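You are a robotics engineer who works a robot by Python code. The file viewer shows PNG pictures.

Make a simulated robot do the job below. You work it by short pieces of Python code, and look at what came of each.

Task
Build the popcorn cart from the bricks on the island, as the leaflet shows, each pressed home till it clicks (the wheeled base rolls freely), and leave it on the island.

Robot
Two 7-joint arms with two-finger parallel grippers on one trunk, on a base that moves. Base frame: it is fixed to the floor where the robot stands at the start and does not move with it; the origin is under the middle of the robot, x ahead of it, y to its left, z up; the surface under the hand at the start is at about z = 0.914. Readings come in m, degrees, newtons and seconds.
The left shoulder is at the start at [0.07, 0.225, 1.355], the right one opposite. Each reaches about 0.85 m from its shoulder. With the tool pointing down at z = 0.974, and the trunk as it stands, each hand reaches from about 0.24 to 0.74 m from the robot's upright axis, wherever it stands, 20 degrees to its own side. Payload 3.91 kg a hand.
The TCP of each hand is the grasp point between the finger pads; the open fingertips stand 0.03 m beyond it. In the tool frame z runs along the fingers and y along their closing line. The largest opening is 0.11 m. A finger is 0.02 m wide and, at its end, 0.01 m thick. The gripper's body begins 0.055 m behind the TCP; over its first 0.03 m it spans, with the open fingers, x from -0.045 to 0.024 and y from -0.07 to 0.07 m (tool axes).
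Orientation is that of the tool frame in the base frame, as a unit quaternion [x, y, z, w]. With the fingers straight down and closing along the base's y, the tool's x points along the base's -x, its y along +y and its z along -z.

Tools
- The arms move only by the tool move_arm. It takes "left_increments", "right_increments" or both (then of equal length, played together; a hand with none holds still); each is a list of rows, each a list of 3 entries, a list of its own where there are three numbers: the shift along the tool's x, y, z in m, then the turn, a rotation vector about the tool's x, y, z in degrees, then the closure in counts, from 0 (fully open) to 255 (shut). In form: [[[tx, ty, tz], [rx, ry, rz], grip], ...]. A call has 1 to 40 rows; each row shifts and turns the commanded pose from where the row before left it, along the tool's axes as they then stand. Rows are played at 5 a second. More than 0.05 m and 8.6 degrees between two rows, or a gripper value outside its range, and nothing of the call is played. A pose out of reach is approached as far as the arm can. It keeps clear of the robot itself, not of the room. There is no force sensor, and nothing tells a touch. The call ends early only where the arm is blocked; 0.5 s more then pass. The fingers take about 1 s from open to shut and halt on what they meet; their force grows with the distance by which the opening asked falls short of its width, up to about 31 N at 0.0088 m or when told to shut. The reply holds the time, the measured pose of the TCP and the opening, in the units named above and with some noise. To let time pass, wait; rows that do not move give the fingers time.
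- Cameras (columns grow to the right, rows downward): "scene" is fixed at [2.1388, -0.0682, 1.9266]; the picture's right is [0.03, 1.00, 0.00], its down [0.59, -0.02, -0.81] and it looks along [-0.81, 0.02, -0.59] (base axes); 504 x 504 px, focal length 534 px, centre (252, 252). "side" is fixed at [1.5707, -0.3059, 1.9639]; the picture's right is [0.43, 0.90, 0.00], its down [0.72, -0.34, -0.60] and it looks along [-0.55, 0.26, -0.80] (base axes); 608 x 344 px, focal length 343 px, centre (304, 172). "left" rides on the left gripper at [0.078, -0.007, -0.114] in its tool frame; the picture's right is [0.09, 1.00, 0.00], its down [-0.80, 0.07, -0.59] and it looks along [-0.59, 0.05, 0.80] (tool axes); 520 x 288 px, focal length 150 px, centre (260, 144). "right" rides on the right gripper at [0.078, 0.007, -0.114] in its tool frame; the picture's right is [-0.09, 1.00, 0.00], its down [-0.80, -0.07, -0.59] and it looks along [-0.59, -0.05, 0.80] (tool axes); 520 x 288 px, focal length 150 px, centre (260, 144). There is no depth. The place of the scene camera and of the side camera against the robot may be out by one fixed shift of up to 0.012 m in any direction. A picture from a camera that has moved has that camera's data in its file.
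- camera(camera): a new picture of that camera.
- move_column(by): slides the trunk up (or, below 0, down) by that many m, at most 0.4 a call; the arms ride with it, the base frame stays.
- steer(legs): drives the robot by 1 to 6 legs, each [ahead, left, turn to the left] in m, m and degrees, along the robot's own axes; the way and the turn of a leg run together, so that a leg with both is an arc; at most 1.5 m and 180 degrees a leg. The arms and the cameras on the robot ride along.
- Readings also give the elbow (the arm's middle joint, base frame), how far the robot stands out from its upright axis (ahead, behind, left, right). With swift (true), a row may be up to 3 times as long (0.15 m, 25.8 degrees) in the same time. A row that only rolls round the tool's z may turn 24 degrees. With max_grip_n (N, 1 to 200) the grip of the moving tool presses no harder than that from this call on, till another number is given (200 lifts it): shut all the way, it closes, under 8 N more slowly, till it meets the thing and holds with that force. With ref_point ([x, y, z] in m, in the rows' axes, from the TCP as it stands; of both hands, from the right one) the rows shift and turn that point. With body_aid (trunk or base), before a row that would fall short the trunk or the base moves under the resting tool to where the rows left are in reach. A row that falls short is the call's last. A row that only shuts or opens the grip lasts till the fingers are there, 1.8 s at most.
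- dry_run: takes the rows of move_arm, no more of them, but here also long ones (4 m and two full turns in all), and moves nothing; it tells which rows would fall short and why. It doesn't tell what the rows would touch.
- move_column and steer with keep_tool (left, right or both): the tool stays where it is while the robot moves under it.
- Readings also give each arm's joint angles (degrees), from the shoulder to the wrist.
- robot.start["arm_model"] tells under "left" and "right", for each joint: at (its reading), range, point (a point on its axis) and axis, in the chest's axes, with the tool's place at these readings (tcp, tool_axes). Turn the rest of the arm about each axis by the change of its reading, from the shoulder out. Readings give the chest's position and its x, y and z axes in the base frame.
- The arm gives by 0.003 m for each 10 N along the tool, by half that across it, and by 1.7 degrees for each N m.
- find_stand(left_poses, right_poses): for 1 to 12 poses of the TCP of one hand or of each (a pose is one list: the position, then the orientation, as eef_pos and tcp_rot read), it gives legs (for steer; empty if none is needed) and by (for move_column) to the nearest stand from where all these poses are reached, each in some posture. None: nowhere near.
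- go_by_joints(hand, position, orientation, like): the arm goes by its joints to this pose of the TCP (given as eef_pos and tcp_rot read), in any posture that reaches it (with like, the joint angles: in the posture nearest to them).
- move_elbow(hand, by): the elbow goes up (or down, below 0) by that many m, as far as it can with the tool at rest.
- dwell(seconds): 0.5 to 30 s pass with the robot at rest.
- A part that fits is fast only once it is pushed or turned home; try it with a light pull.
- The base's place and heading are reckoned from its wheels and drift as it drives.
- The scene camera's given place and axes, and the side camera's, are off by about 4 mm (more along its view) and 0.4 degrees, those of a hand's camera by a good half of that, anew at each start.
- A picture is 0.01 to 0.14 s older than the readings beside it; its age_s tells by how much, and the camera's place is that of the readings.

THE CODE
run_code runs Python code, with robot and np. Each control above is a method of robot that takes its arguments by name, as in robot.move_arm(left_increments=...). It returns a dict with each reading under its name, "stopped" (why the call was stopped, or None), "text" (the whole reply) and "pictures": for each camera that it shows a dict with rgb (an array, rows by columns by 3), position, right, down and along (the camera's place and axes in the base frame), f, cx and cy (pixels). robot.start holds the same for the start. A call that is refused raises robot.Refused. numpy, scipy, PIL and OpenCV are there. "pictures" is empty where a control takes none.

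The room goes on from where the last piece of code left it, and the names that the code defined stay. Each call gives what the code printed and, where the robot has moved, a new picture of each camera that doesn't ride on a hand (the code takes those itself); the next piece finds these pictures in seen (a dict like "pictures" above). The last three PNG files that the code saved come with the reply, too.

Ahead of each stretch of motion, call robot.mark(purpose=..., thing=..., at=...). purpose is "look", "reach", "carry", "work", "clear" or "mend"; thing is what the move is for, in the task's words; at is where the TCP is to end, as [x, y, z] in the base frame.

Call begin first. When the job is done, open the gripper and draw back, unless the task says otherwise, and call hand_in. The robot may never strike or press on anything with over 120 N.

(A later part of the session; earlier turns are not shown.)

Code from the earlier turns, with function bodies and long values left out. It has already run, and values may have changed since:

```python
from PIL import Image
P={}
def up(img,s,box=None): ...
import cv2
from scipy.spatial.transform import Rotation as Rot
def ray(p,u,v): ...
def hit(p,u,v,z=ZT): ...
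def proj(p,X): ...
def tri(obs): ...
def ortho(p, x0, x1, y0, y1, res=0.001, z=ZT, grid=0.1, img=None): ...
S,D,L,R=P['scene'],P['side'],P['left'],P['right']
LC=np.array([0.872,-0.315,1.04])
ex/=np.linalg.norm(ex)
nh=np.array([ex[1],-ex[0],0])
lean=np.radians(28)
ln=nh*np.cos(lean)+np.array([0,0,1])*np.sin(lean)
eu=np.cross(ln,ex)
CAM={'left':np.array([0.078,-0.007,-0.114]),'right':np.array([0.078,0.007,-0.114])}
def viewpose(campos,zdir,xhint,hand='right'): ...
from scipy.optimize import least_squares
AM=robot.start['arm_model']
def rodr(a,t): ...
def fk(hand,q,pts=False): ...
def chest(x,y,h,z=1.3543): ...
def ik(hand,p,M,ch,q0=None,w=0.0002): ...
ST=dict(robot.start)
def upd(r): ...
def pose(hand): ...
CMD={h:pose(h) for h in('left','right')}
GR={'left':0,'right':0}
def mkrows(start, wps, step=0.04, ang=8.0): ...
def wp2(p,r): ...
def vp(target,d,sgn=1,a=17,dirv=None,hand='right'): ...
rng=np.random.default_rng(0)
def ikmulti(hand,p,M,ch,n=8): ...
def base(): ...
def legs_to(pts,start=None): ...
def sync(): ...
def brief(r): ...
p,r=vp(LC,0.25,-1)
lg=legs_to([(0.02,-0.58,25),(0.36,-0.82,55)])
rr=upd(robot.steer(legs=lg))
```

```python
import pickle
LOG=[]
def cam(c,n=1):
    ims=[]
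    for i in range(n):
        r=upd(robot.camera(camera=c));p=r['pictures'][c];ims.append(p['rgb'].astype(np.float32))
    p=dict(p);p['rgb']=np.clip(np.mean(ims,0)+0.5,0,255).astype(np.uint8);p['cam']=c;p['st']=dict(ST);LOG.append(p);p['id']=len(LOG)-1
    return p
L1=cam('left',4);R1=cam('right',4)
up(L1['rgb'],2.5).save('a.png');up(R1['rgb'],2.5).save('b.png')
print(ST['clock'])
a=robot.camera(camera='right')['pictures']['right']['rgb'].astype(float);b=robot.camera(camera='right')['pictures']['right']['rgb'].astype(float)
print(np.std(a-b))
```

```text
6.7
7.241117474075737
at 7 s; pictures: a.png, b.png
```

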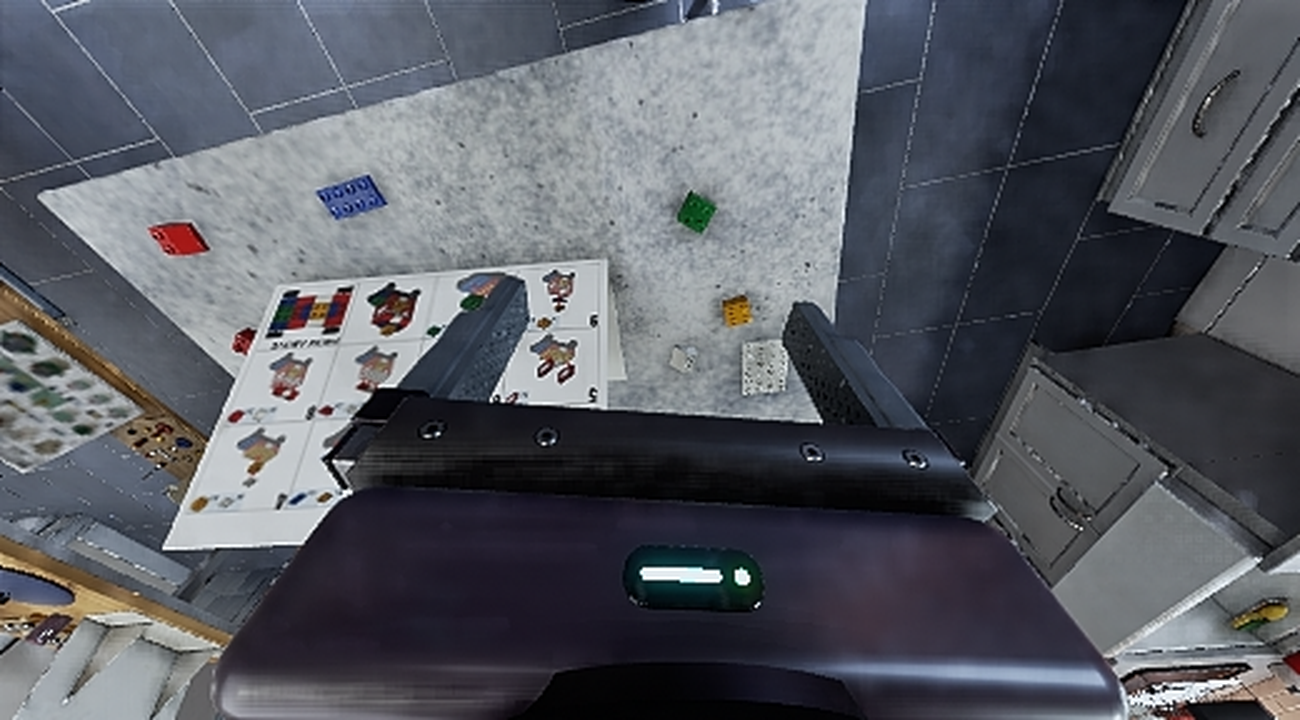

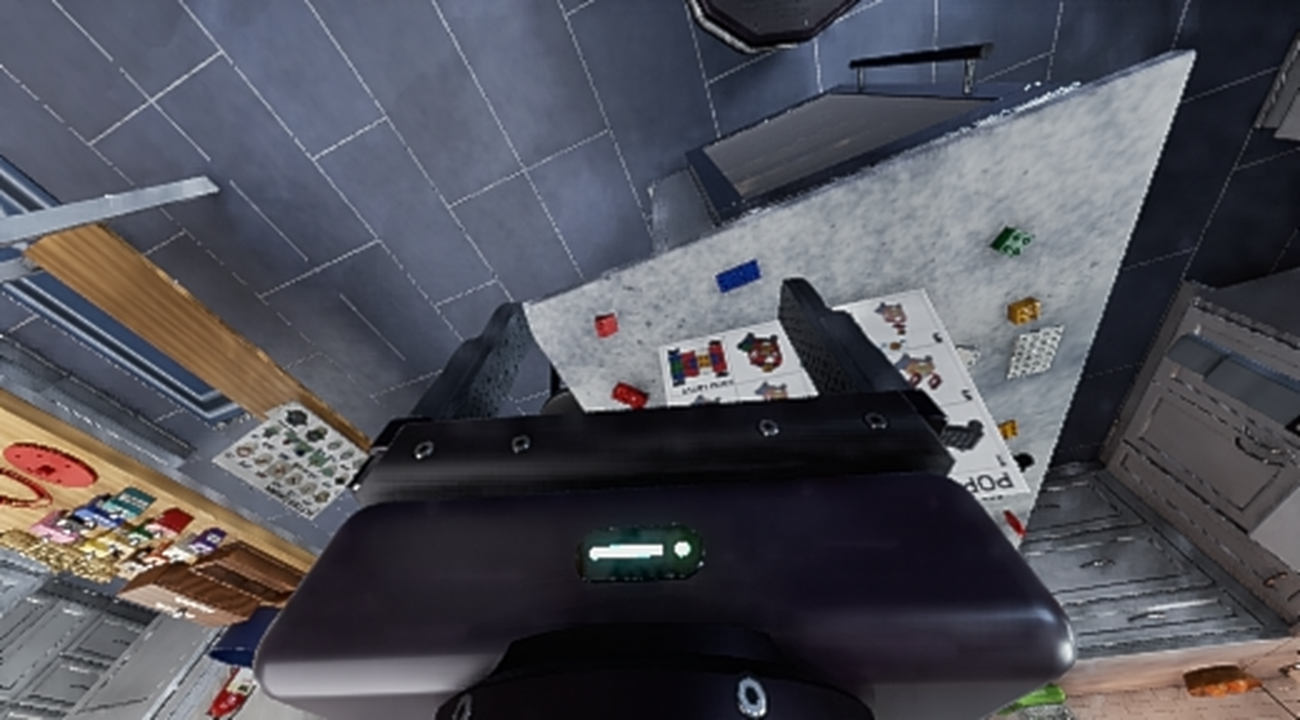

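```python
k=2.5
BL,e=tri([(L1,608/k,259/k),(R1,924/k,289/k)]);print(BL,e)
BR,e=tri([(L1,275/k,284/k),(R1,660/k,346/k)]);print(BR,e)
print(hit(L1,608/k,259/k,0.916),hit(L1,275/k,284/k,0.916),hit(R1,924/k,289/k,.916),hit(R1,660/k,346/k,.916))
print(tri([(L1,163/k,549/k),(S,128.3,255),(D,215,229.3)]))
print(tri([(R1,1030/k,490/k),(S,206.7,177.3),(D,231.7,114)]))
def move(hand,wps,**kw):
    rows=mkrows(CMD[hand],wps,**{k:kw.pop(k) for k in('step','ang') if k in kw})
    r=None
    for i in range(0,len(rows),40):
        r=upd(robot.move_arm(**{hand+'_increments':rows[i:i+40]},**kw))
        if r['stopped']: break
    CMD[hand]=(np.array(wps[-1][0],float),wps[-1][1]);GR[hand]=wps[-1][2]
    pm,rm=pose(hand)
    print(hand,'t',r['clock'],'stopped',r['stopped'],'pos',pm,'err',np.round((pm-CMD[hand][0])*1000,1),'rot err',np.round(np.degrees((rm*CMD[hand][1].inv()).as_rotvec()),2),'open',r[hand+'_opening'],'q',r[hand+'_joint angles'])
    if r['stopped']: print(r['text'])
    return r
p,r=vp(LC,0.25,-1);print(p,(p+r.apply([0,0,0.03])-LC)@ln)
rr=move('right',[(p,r,0)])
R2=cam('right',8)
up(R2['rgb'][::-1,::-1],3).save('a.png')
```

```text
[ 0.6518 -0.299   0.9128] [array([-0. ,  0.1]), array([-0. , -0.1])]
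[ 1.0348 -0.4759  0.9216] [array([-0. , -0.1]), array([-0. ,  0.1])]
[ 0.6506 -0.3001  0.916 ] [ 1.0416 -0.4763  0.916 ] [ 0.653  -0.3014  0.916 ] [ 1.0368 -0.4731  0.916 ]
(array([ 1.1043, -0.3348,  1.1744]), [array([ 2., -1.]), array([-0.8, -2.8]), array([0.8, 2. ])])
(array([ 0.711 , -0.1623,  1.1698]), [array([-0.6, -0.9]), array([-0.1, -2.5]), array([0.9, 1.5])])
[ 0.8446 -0.3957  1.1319] 0.08948712217294942
right t 9.3 stopped None pos [ 0.8433 -0.3971  1.1325] err [-1.3 -1.4  0.6] rot err [-0.1   0.19 -0.38] open 0.11 q [-60.9, 145.0, 46.6, 104.6, -33.7, -20.8, 144.0]
at 9 s; pictures: scene, side, a.png
```

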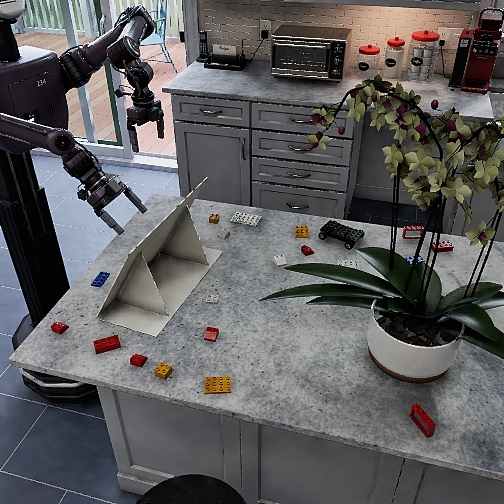

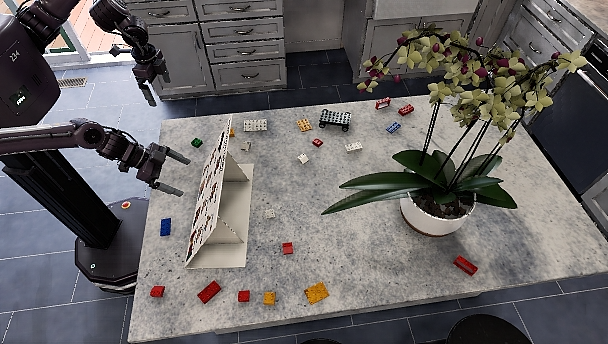

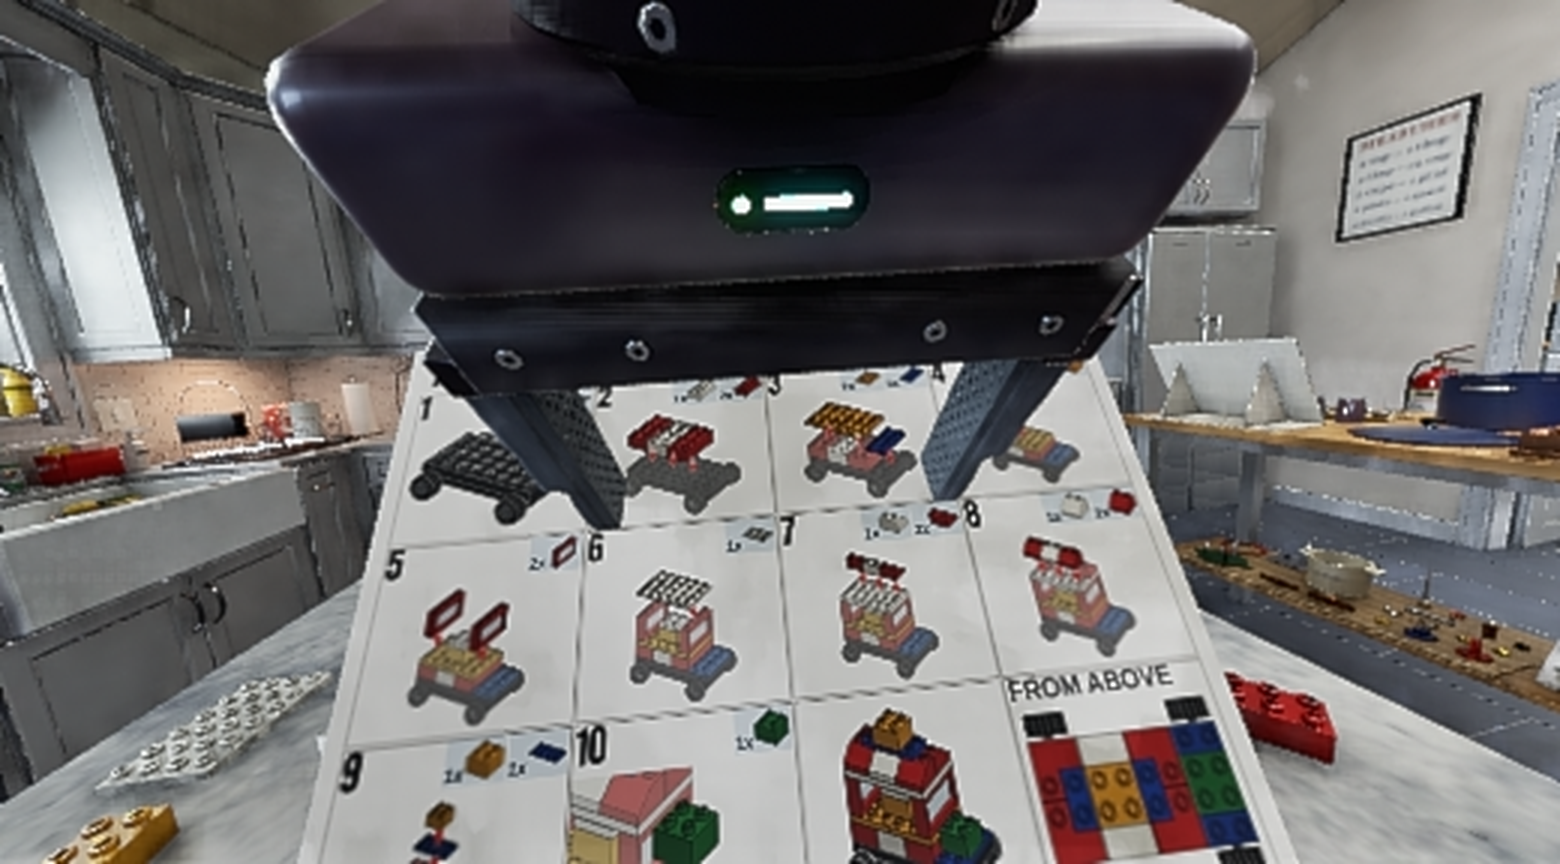

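```python
BL=np.array([0.652,-0.300,0.916]);BR=np.array([1.036,-0.474,0.916]);TL=np.array([0.711,-0.1623,1.170])
ex=(BR-BL)/np.linalg.norm(BR-BL);eu=TL-BL;eu-=ex*(eu@ex);print(np.linalg.norm(eu));eu/=np.linalg.norm(eu);ln=np.cross(ex,eu);print(ex,eu,ln)
LC=BL+0.21*ex+0.1485*eu
def rect(p,a0=-0.01,a1=0.43,b0=-0.01,b1=0.307,res=0.0003):
    A,B=np.meshgrid(np.arange(a0,a1,res),np.arange(b1,b0,-res))
    uv=proj(p,BL+A[...,None]*ex+B[...,None]*eu).astype(np.float32)
    return cv2.remap(p['rgb'],uv[...,0]-0.5,uv[...,1]-0.5,cv2.INTER_LANCZOS4)
R2=cam('right',24)
Image.fromarray(rect(R2)).save('a.png')
Image.fromarray(rect(L1)).save('b.png')
```

```text
0.29487069306892794
[ 0.9109 -0.4127  0.    ] [0.2096 0.4627 0.8614] [-0.3555 -0.7846  0.5079]
at 9 s; pictures: a.png, b.png
```

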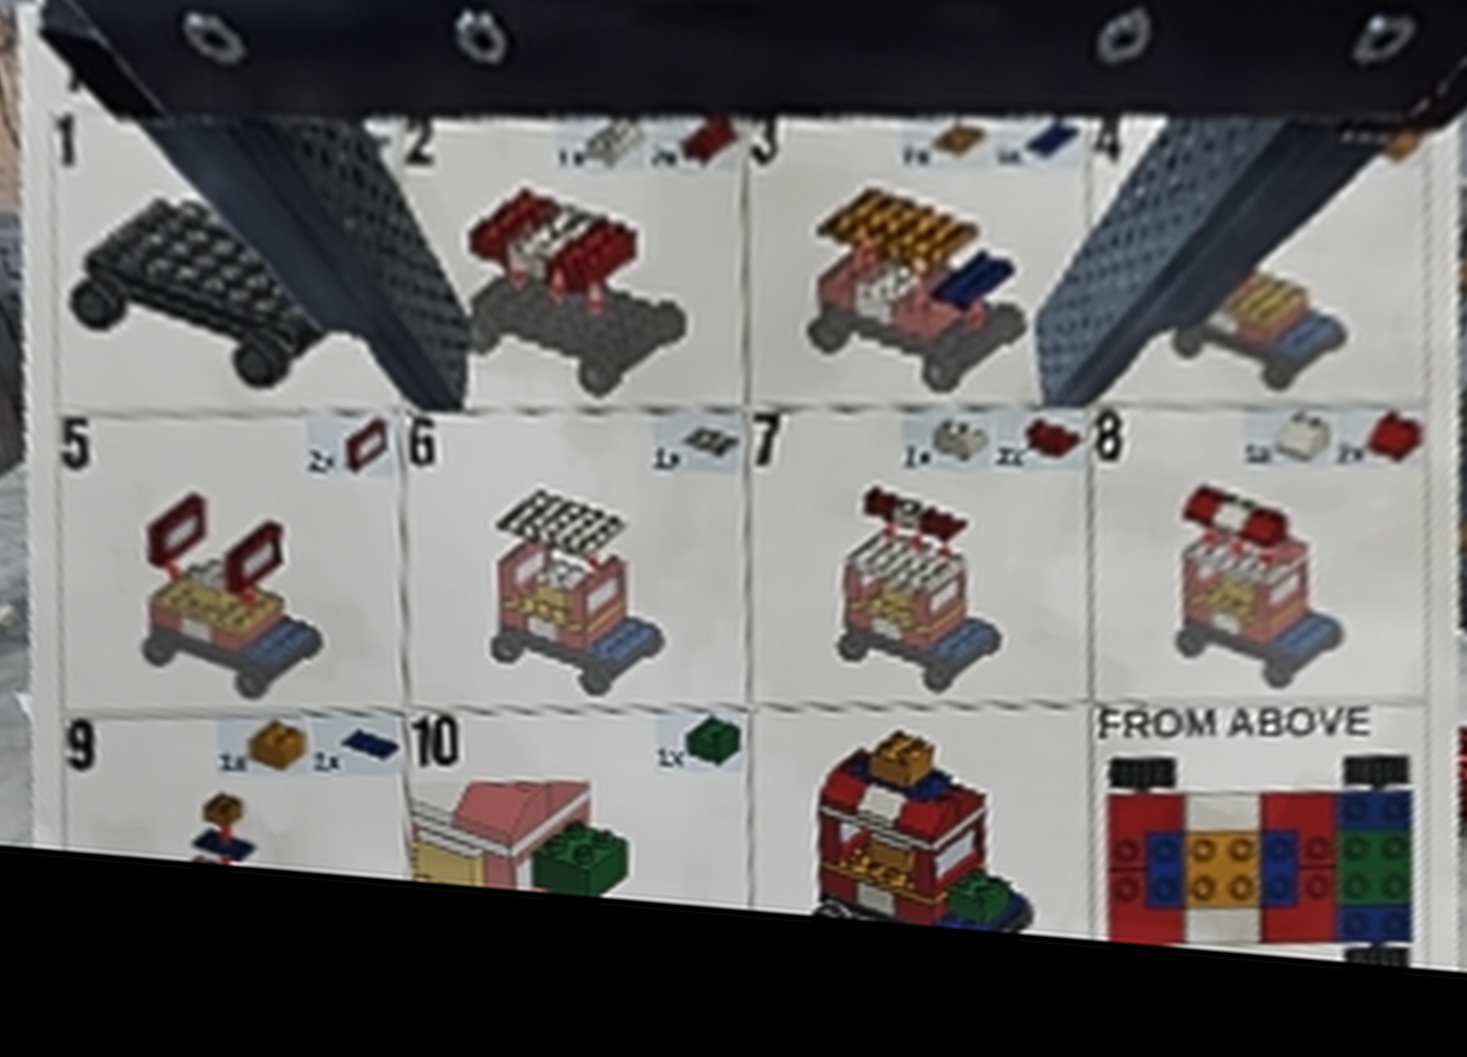

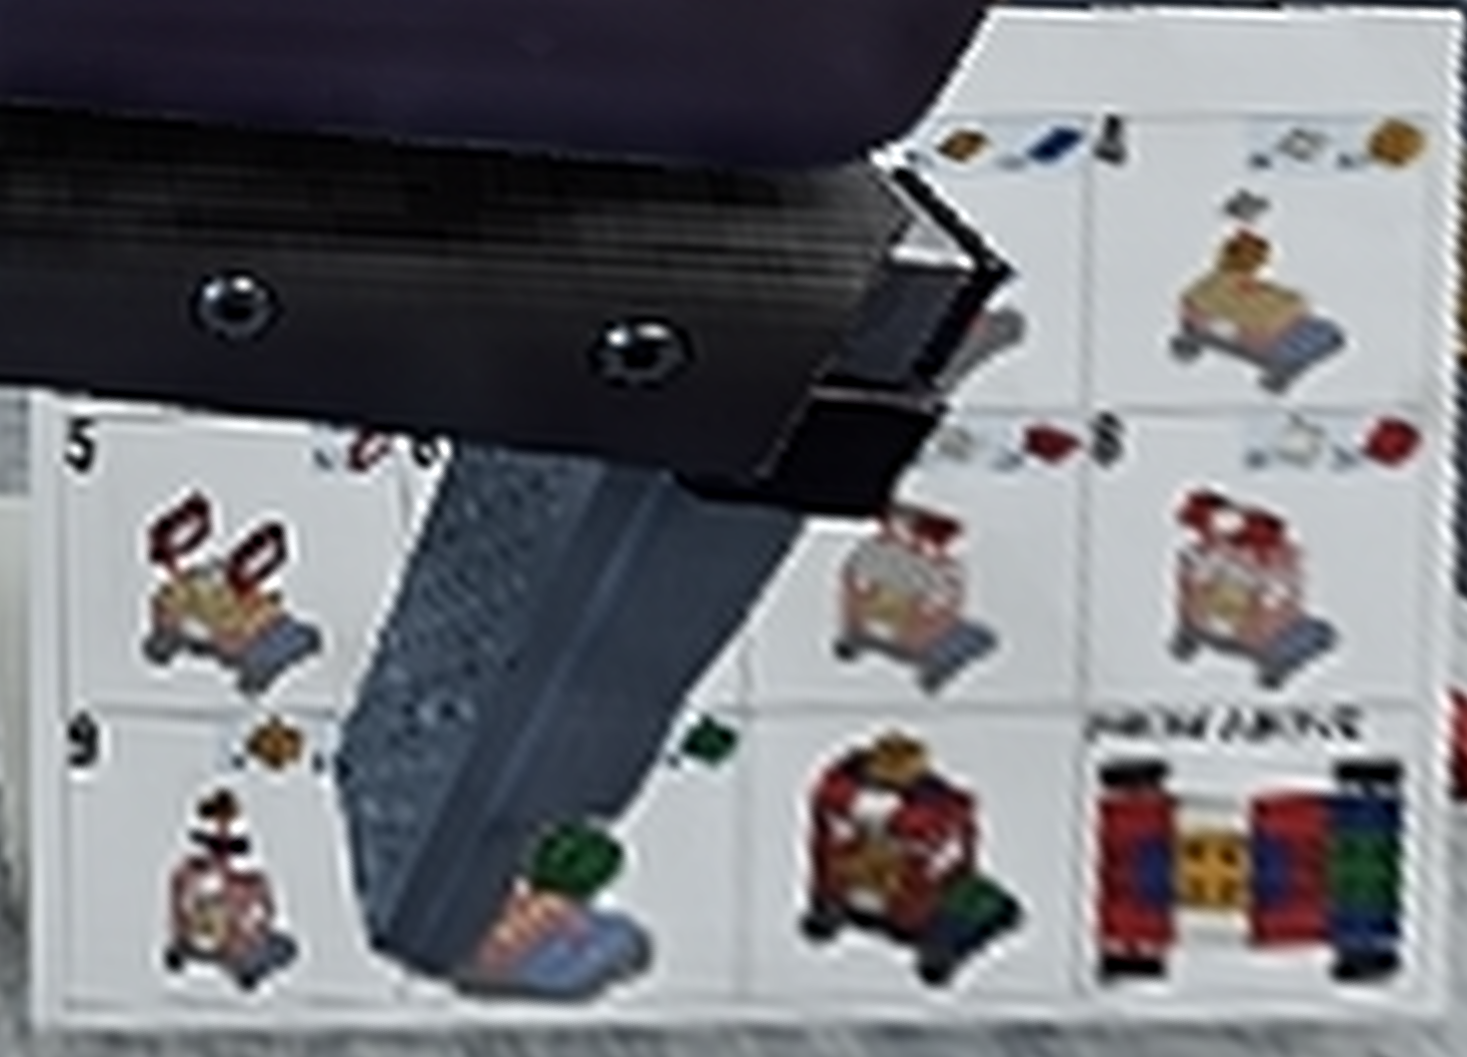

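```python
p,r=vp(BL+0.335*ex+0.205*eu,0.172,-1,a=3)
print(p,(p+r.apply([-0.01,0,0.03])-LC)@ln)
d=robot.dry_run(right_increments=mkrows(CMD['right'],[(p,r,0)]))['text'];print(d)
if 'every row' in d:
    robot.mark(purpose='look',thing='leaflet',at=p.tolist())
    rr=move('right',[(p,r,0,0.03)])
    R3=cam('right',24)
    Image.fromarray(rect(R3)).save('a.png')
    Image.fromarray(rect(R3,0.2,0.43,0.16,0.305,0.00016)).save('b.png')
```

```text
[ 1.0023 -0.3555  1.182 ] 0.02359178284596221
every row is in reach
right t 11.6 stopped None pos [ 1.0001 -0.3554  1.1858] err [-2.2  0.1  3.8] rot err [-0.13  0.09 -0.25] open 0.11 q [-63.3, 140.2, 43.0, 82.8, -16.7, -10.2, 127.1]
at 12 s; pictures: scene, side, a.png, b.png
```

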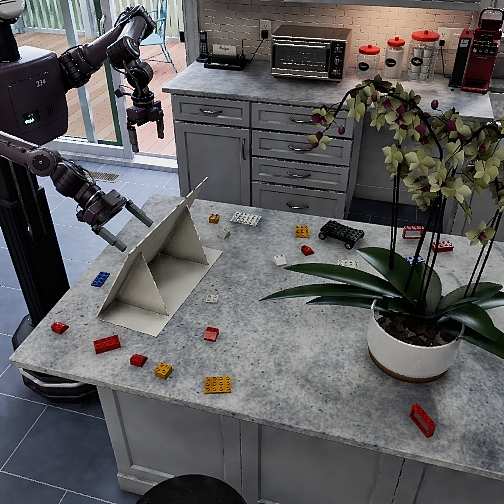

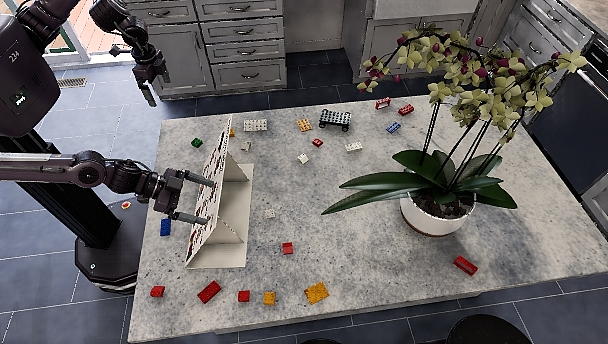

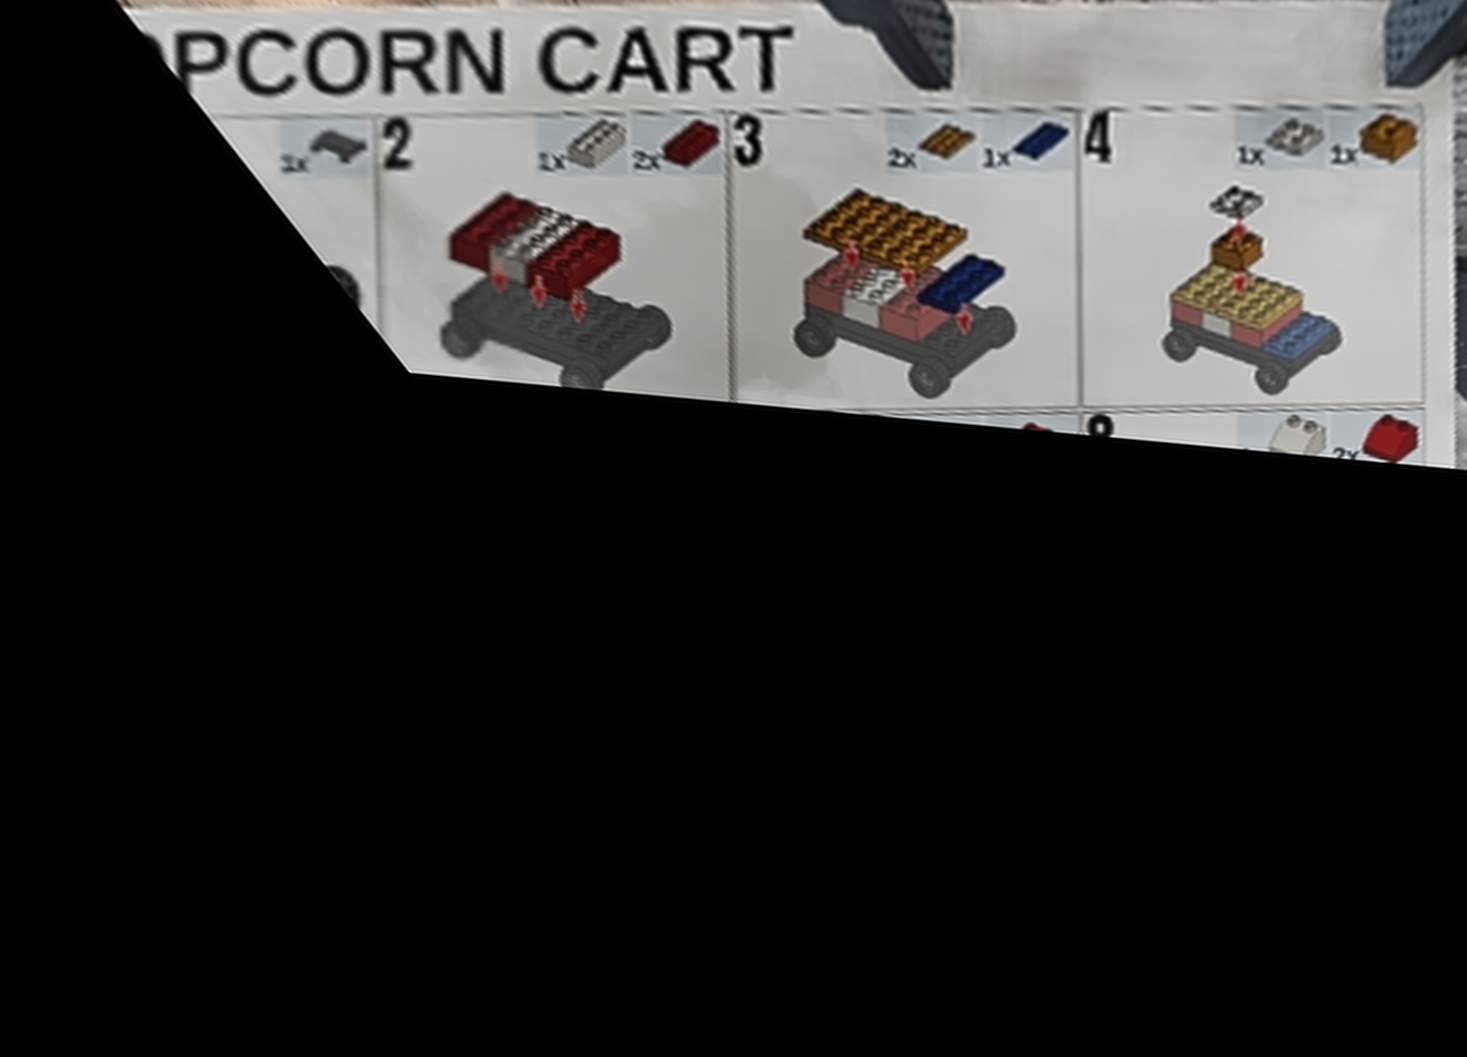

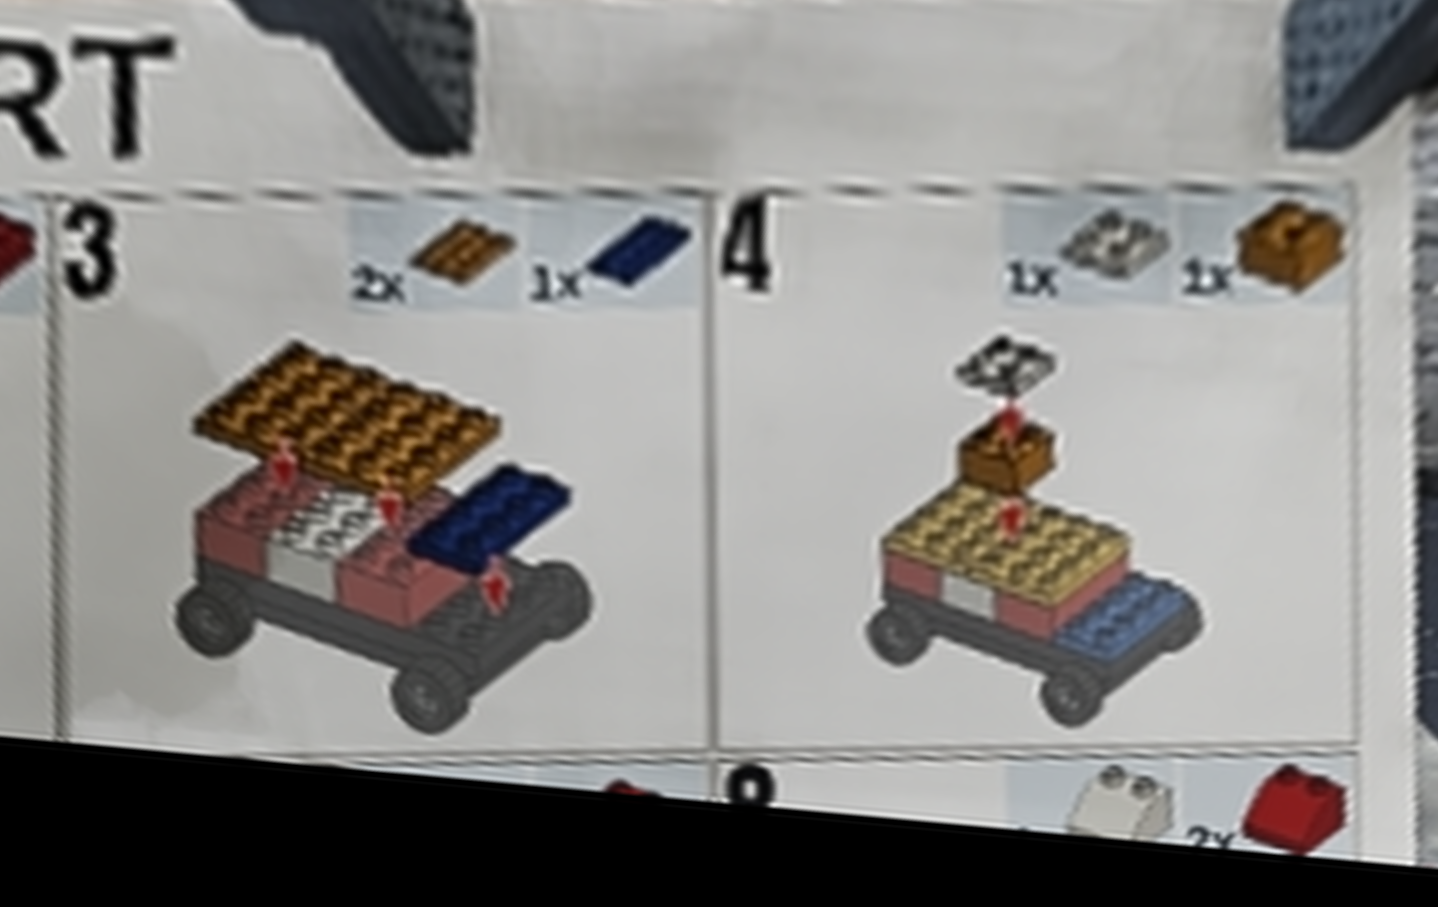

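```python
import time
Image.fromarray(np.vstack([rect(R2,0.0,0.22,0.09,0.185,0.00015),rect(R2,0.2,0.42,0.09,0.185,0.00015)[:,:1467]])).save('a.png')
up(R3['rgb'][::-1,::-1],3).save('b.png')
S2=cam('scene',16);D2=cam('side',16)
up(D2['rgb'],2.5).save('c.png')
```

```text
at 12 s; pictures: a.png, b.png, c.png
```

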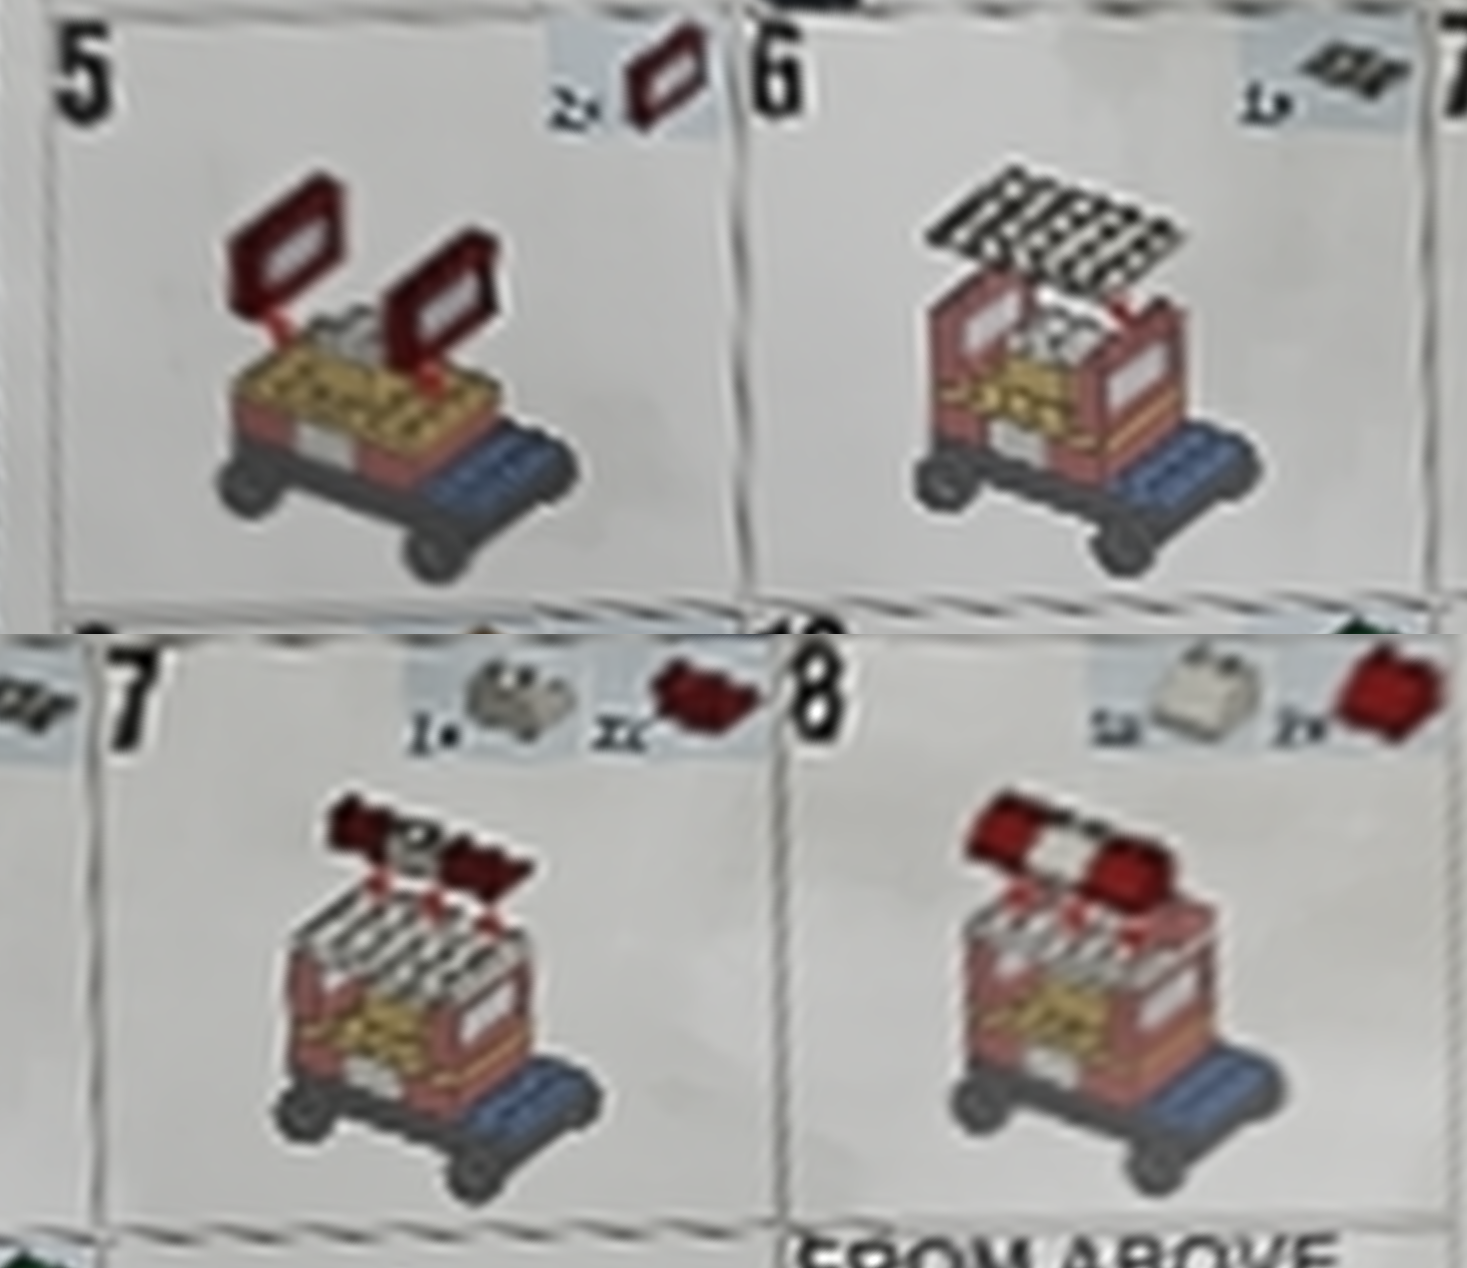

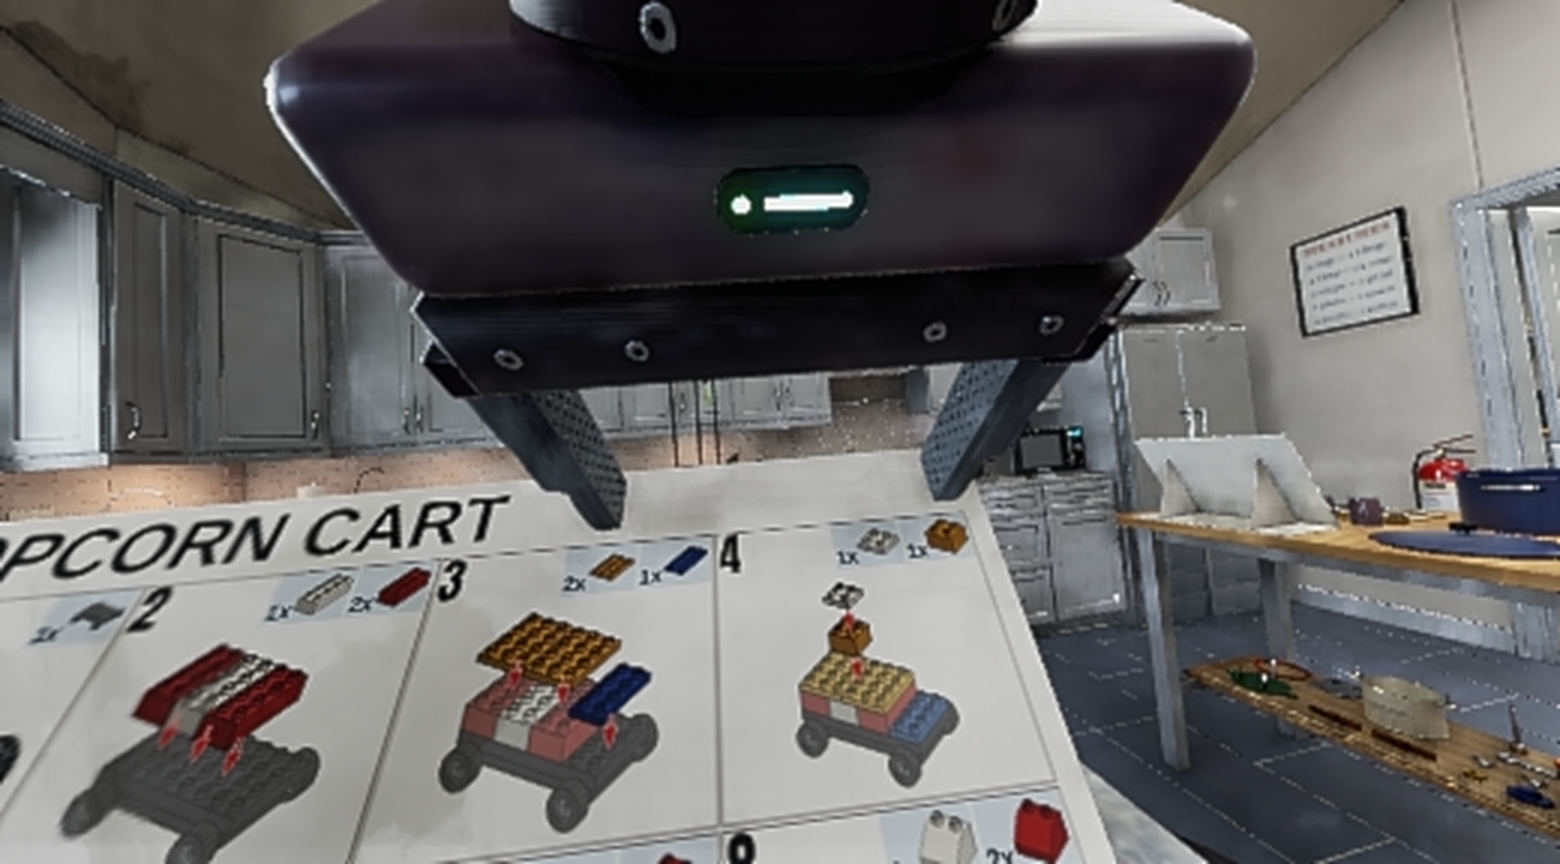

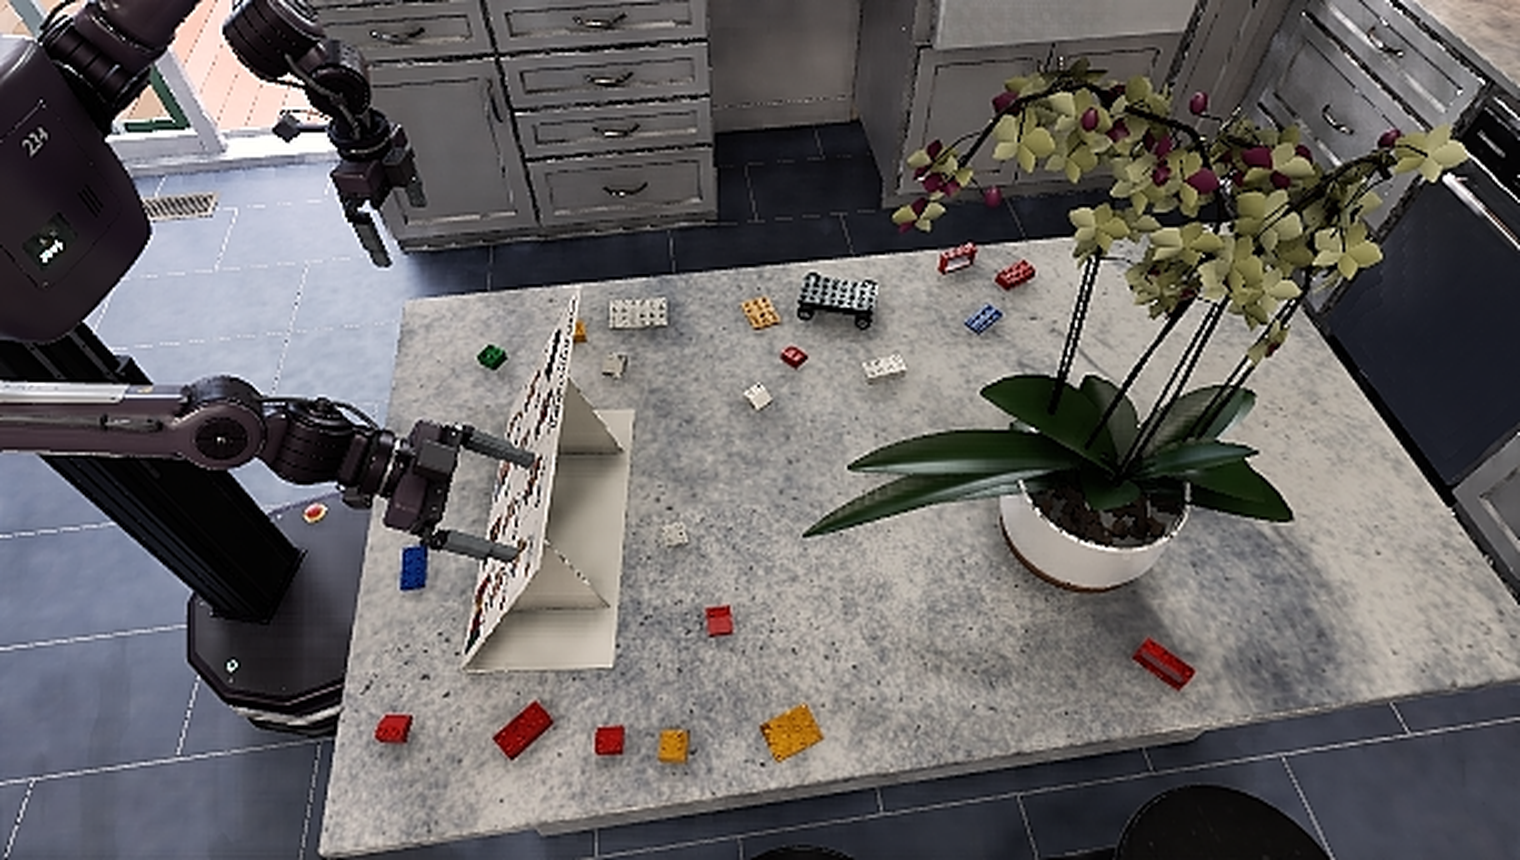

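```python
def circ(pts):
    pts=np.array(pts)[:,:2];A=np.c_[2*pts,np.ones(len(pts))];s=np.linalg.lstsq(A,(pts**2).sum(1),rcond=None)[0]
    return np.r_[s[:2],np.sqrt(s[2]+s[0]**2+s[1]**2)]
for z in (0.5,0.6,0.65,0.7,0.75):
    a=circ([hit(S2,u,v,z) for u,v in[(136,503),(150,487),(170,477),(190,475),(215,479),(235,491),(245,503)]])
    b=circ([hit(D2,u/2.5,v/2.5,z) for u,v in[(1120,855),(1130,820),(1160,795),(1200,786),(1250,796),(1295,825),(1323,858)]])
    c=[hit(D2,u/2.5,v/2.5,z)[:2] for u,v in[(755,858),(800,847),(850,858)]]
    print(z,a,b,[round(np.linalg.norm(x-a[:2]),3) for x in c])
print('flower',tri([(S2,313,141),(D2,918/2.5,214/2.5)]),tri([(S2,342,129),(D2,993/2.5,196/2.5)]))
print('edge far',hit(S2,9,358),hit(S2,503,468),hit(D2,321/2.5,850/2.5),hit(D2,1519/2.5,680/2.5))
print('edge near',hit(D2,405/2.5,301/2.5),hit(D2,1060/2.5,239/2.5),hit(L,1207/2.5,417/2.5))
print('cab',hit(D2,540/2.5,836/2.5,0.0),hit(D2,1203/2.5,738/2.5,0),hit(S2,119,489,0.1),hit(S2,122,503,0.))
print('cab R1',hit(R1,648/2.5,190/2.5,0),hit(R1,685/2.5,155/2.5,0),hit(R1,835/2.5,88/2.5,0))
print('bar',tri([(R1,985/2.5,50/2.5),(R,578/2.5,158/2.5)]))
def rv(u,v): return (520-u/3,288-v/3)
print('bench leg',hit(R3,*rv(1175,770),0),hit(R1,210/2.5,186/2.5,0))
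Image.fromarray(ortho(R1,0,3.0,-2.2,0.6,res=0.0025,z=0.0,grid=0.5)).save('a.png')
up(S2['rgb'],2.6).save('b.png')
```

```text
0.5 [ 1.4462 -0.2201  0.1757] [1.6828 0.4338 0.171 ] [np.float64(0.131), np.float64(0.148), np.float64(0.172)]
0.6 [ 1.4947 -0.2094  0.1634] [1.6752 0.3833 0.1593] [np.float64(0.16), np.float64(0.163), np.float64(0.166)]
0.65 [ 1.519  -0.2041  0.1572] [1.6713 0.358  0.1534] [np.float64(0.176), np.float64(0.173), np.float64(0.168)]
0.7 [ 1.5433 -0.1988  0.1511] [1.6675 0.3328 0.1476] [np.float64(0.192), np.float64(0.185), np.float64(0.172)]
0.75 [ 1.5675 -0.1935  0.1449] [1.6637 0.3075 0.1418] [np.float64(0.208), np.float64(0.198), np.float64(0.179)]
flower (array([1.0442, 0.1039, 1.4337]), [array([ 2.4, -3.1]), array([-1.8,  3.2])]) (array([1.0866, 0.1533, 1.4744]), [array([ 0.7, -1. ]), array([-0.6,  1. ])])
edge far [ 1.1917 -0.6547  0.914 ] [1.5277 0.4691 0.914 ] [ 1.1741 -0.6625  0.914 ] [1.6143 0.7295 0.914 ]
edge near [ 0.3327 -0.4027  0.914 ] [0.6852 0.7254 0.914 ] [0.7885 1.078  0.914 ]
cab [ 0.9982 -0.5501  0.    ] [1.4387 0.8628 0.    ] [ 1.0775 -0.5171  0.1   ] [ 1.0749 -0.521   0.    ]
cab R1 [ 1.0202 -0.53   -0.    ] [ 0.8515 -0.5375  0.    ] [ 0.3774 -0.3951  0.    ]
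bar (array([ 0.3978, -0.4708,  0.6986]), [array([-0.9,  2. ]), array([-1.2, -0.8])])
bench leg [2.805  0.3562 0.    ] [ 2.2308 -1.5179  0.    ]
at 12 s; pictures: a.png, b.png
```

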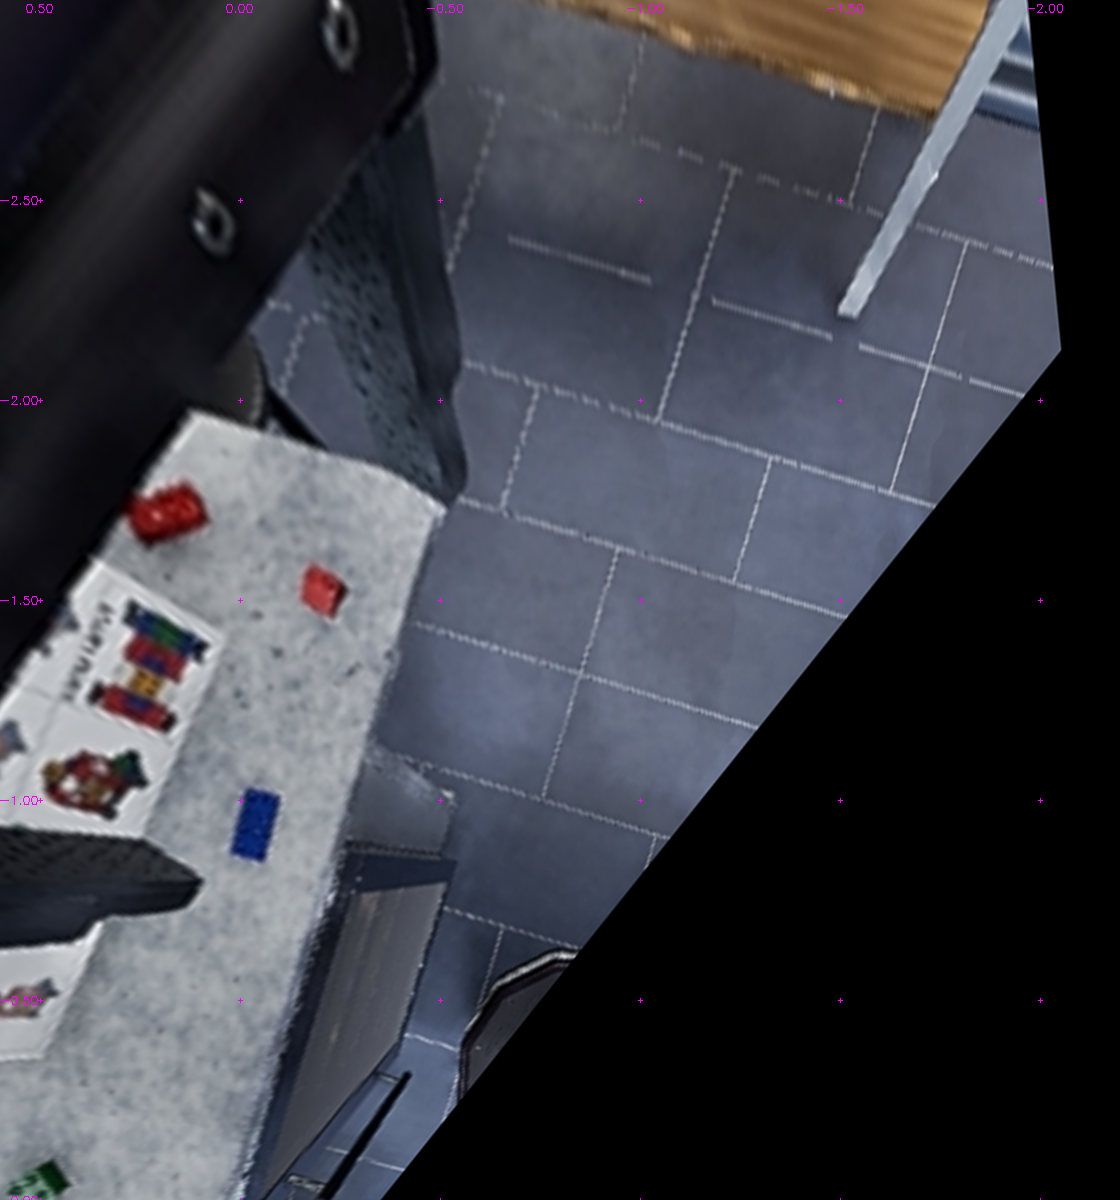

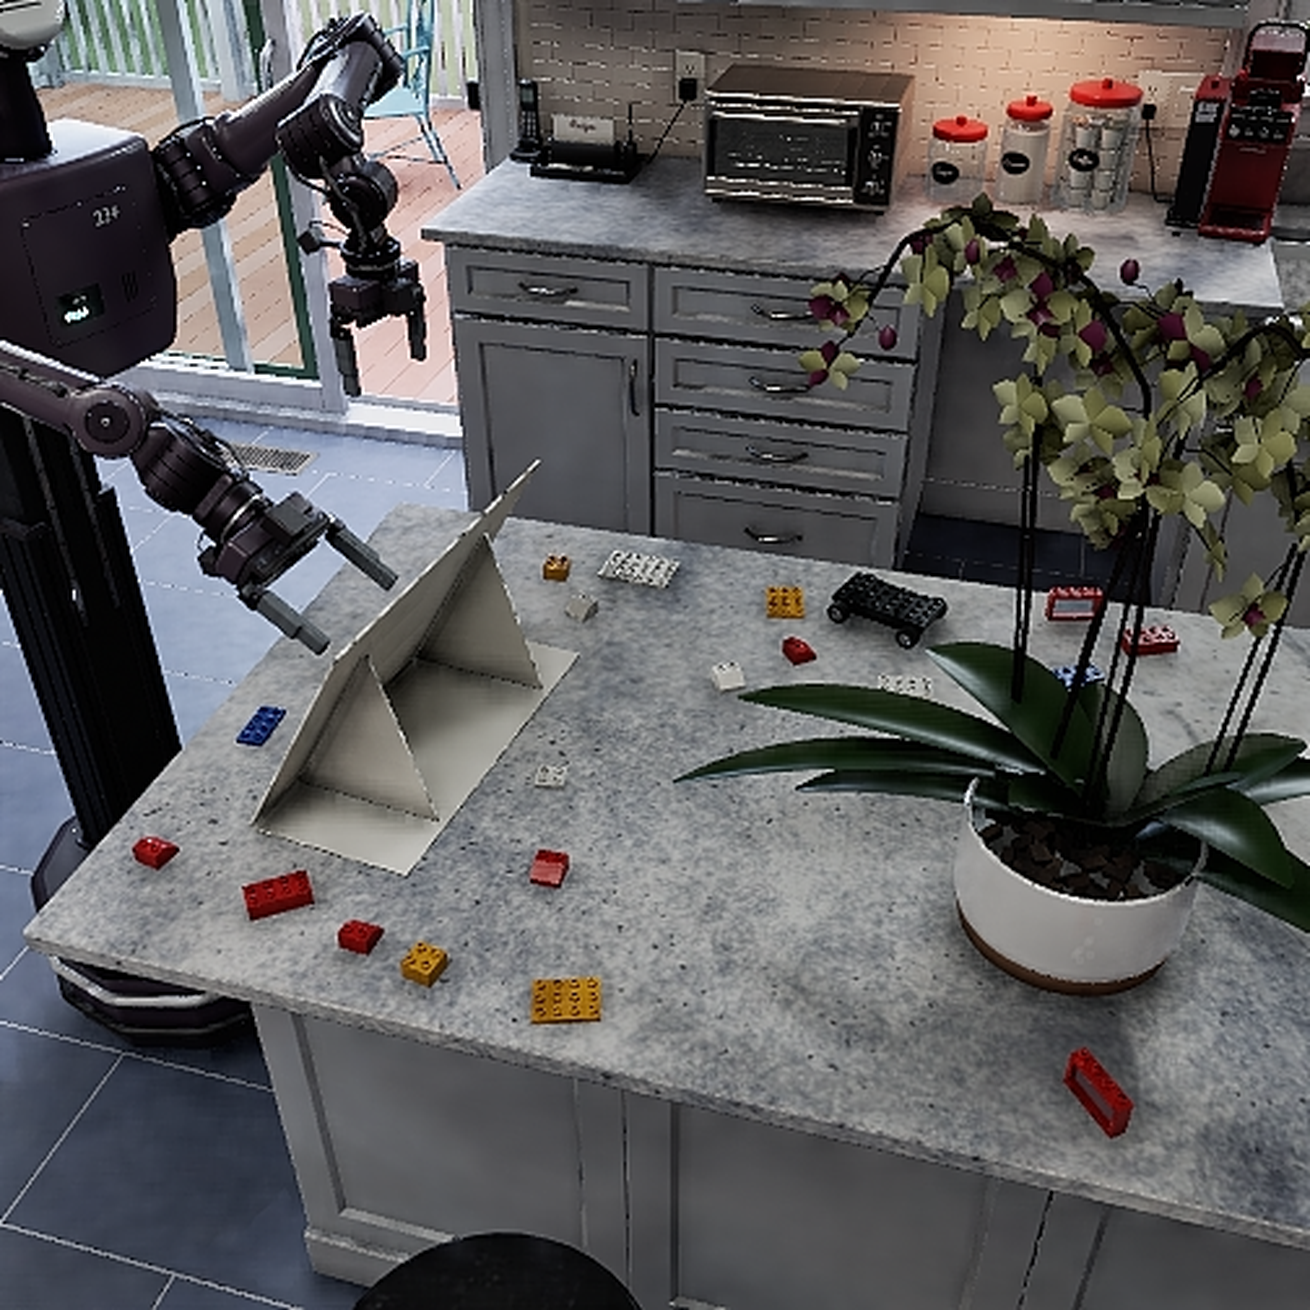

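```python
xs=[]
for i in range(12):
    r=robot.camera(camera='right');xs.append(r['right_eef_pos']+list(Rot.from_quat(r['right_tcp_rot']).as_euler('xyz',degrees=True))+r['left_eef_pos']+r['robot x, y, heading'])
xs=np.array(xs);print(xs.mean(0),xs.std(0));print(r['chest position'],r['trunk travel left (down, up)'],r['clock'])
def down(yaw): return Rot.from_euler('z',yaw,degrees=True)*Rot.from_quat([0,1,0,0])
def yawof(r):
    x=-r.as_matrix()[:,0];return np.degrees(np.arctan2(x[1],x[0]))
OI=np.array([0.335,-0.40]);AI=np.array([0.954,-0.30]);BI=np.array([0.30,0.954])
def isl(a,b): return OI+a*AI+b*BI
def toisl(p): return np.array([(np.array(p[:2])-OI)@AI,(np.array(p[:2])-OI)@BI])
def margin(hand,q):
    rg=np.array(AM[hand]['range']);return np.min(np.minimum(q-rg[:,0],rg[:,1]-q))
for hand,yy in(('right',-0.05),('left',0.05)):
  for yaw in(-90,0,90,180):
    sol=ikmulti(hand,[0.43,yy,0.98],down(yaw).as_matrix(),chest(0,0,0,1.33),14)
    sol.sort(key=lambda q:-margin(hand,q))
    print(hand,yaw,len(sol))
    for q in sol[:3]: print('    ',np.round(q),round(margin(hand,q)),fk(hand,q,True)[2][3])
```

```text
Traceback (most recent call last):
  File "code13", line 4, in <module>
    r=robot.camera(camera='right');xs.append(r['right_eef_pos']+list(Rot.from_quat(r['right_tcp_rot']).as_euler('xyz',degrees=True))+r['left_eef_pos']+r['robot x, y, heading'])
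                                             ~^^^^^^^^^^^^^^^^^
KeyError: 'right_eef_pos'
at 12 s; pictures: none, as the robot has not moved
```

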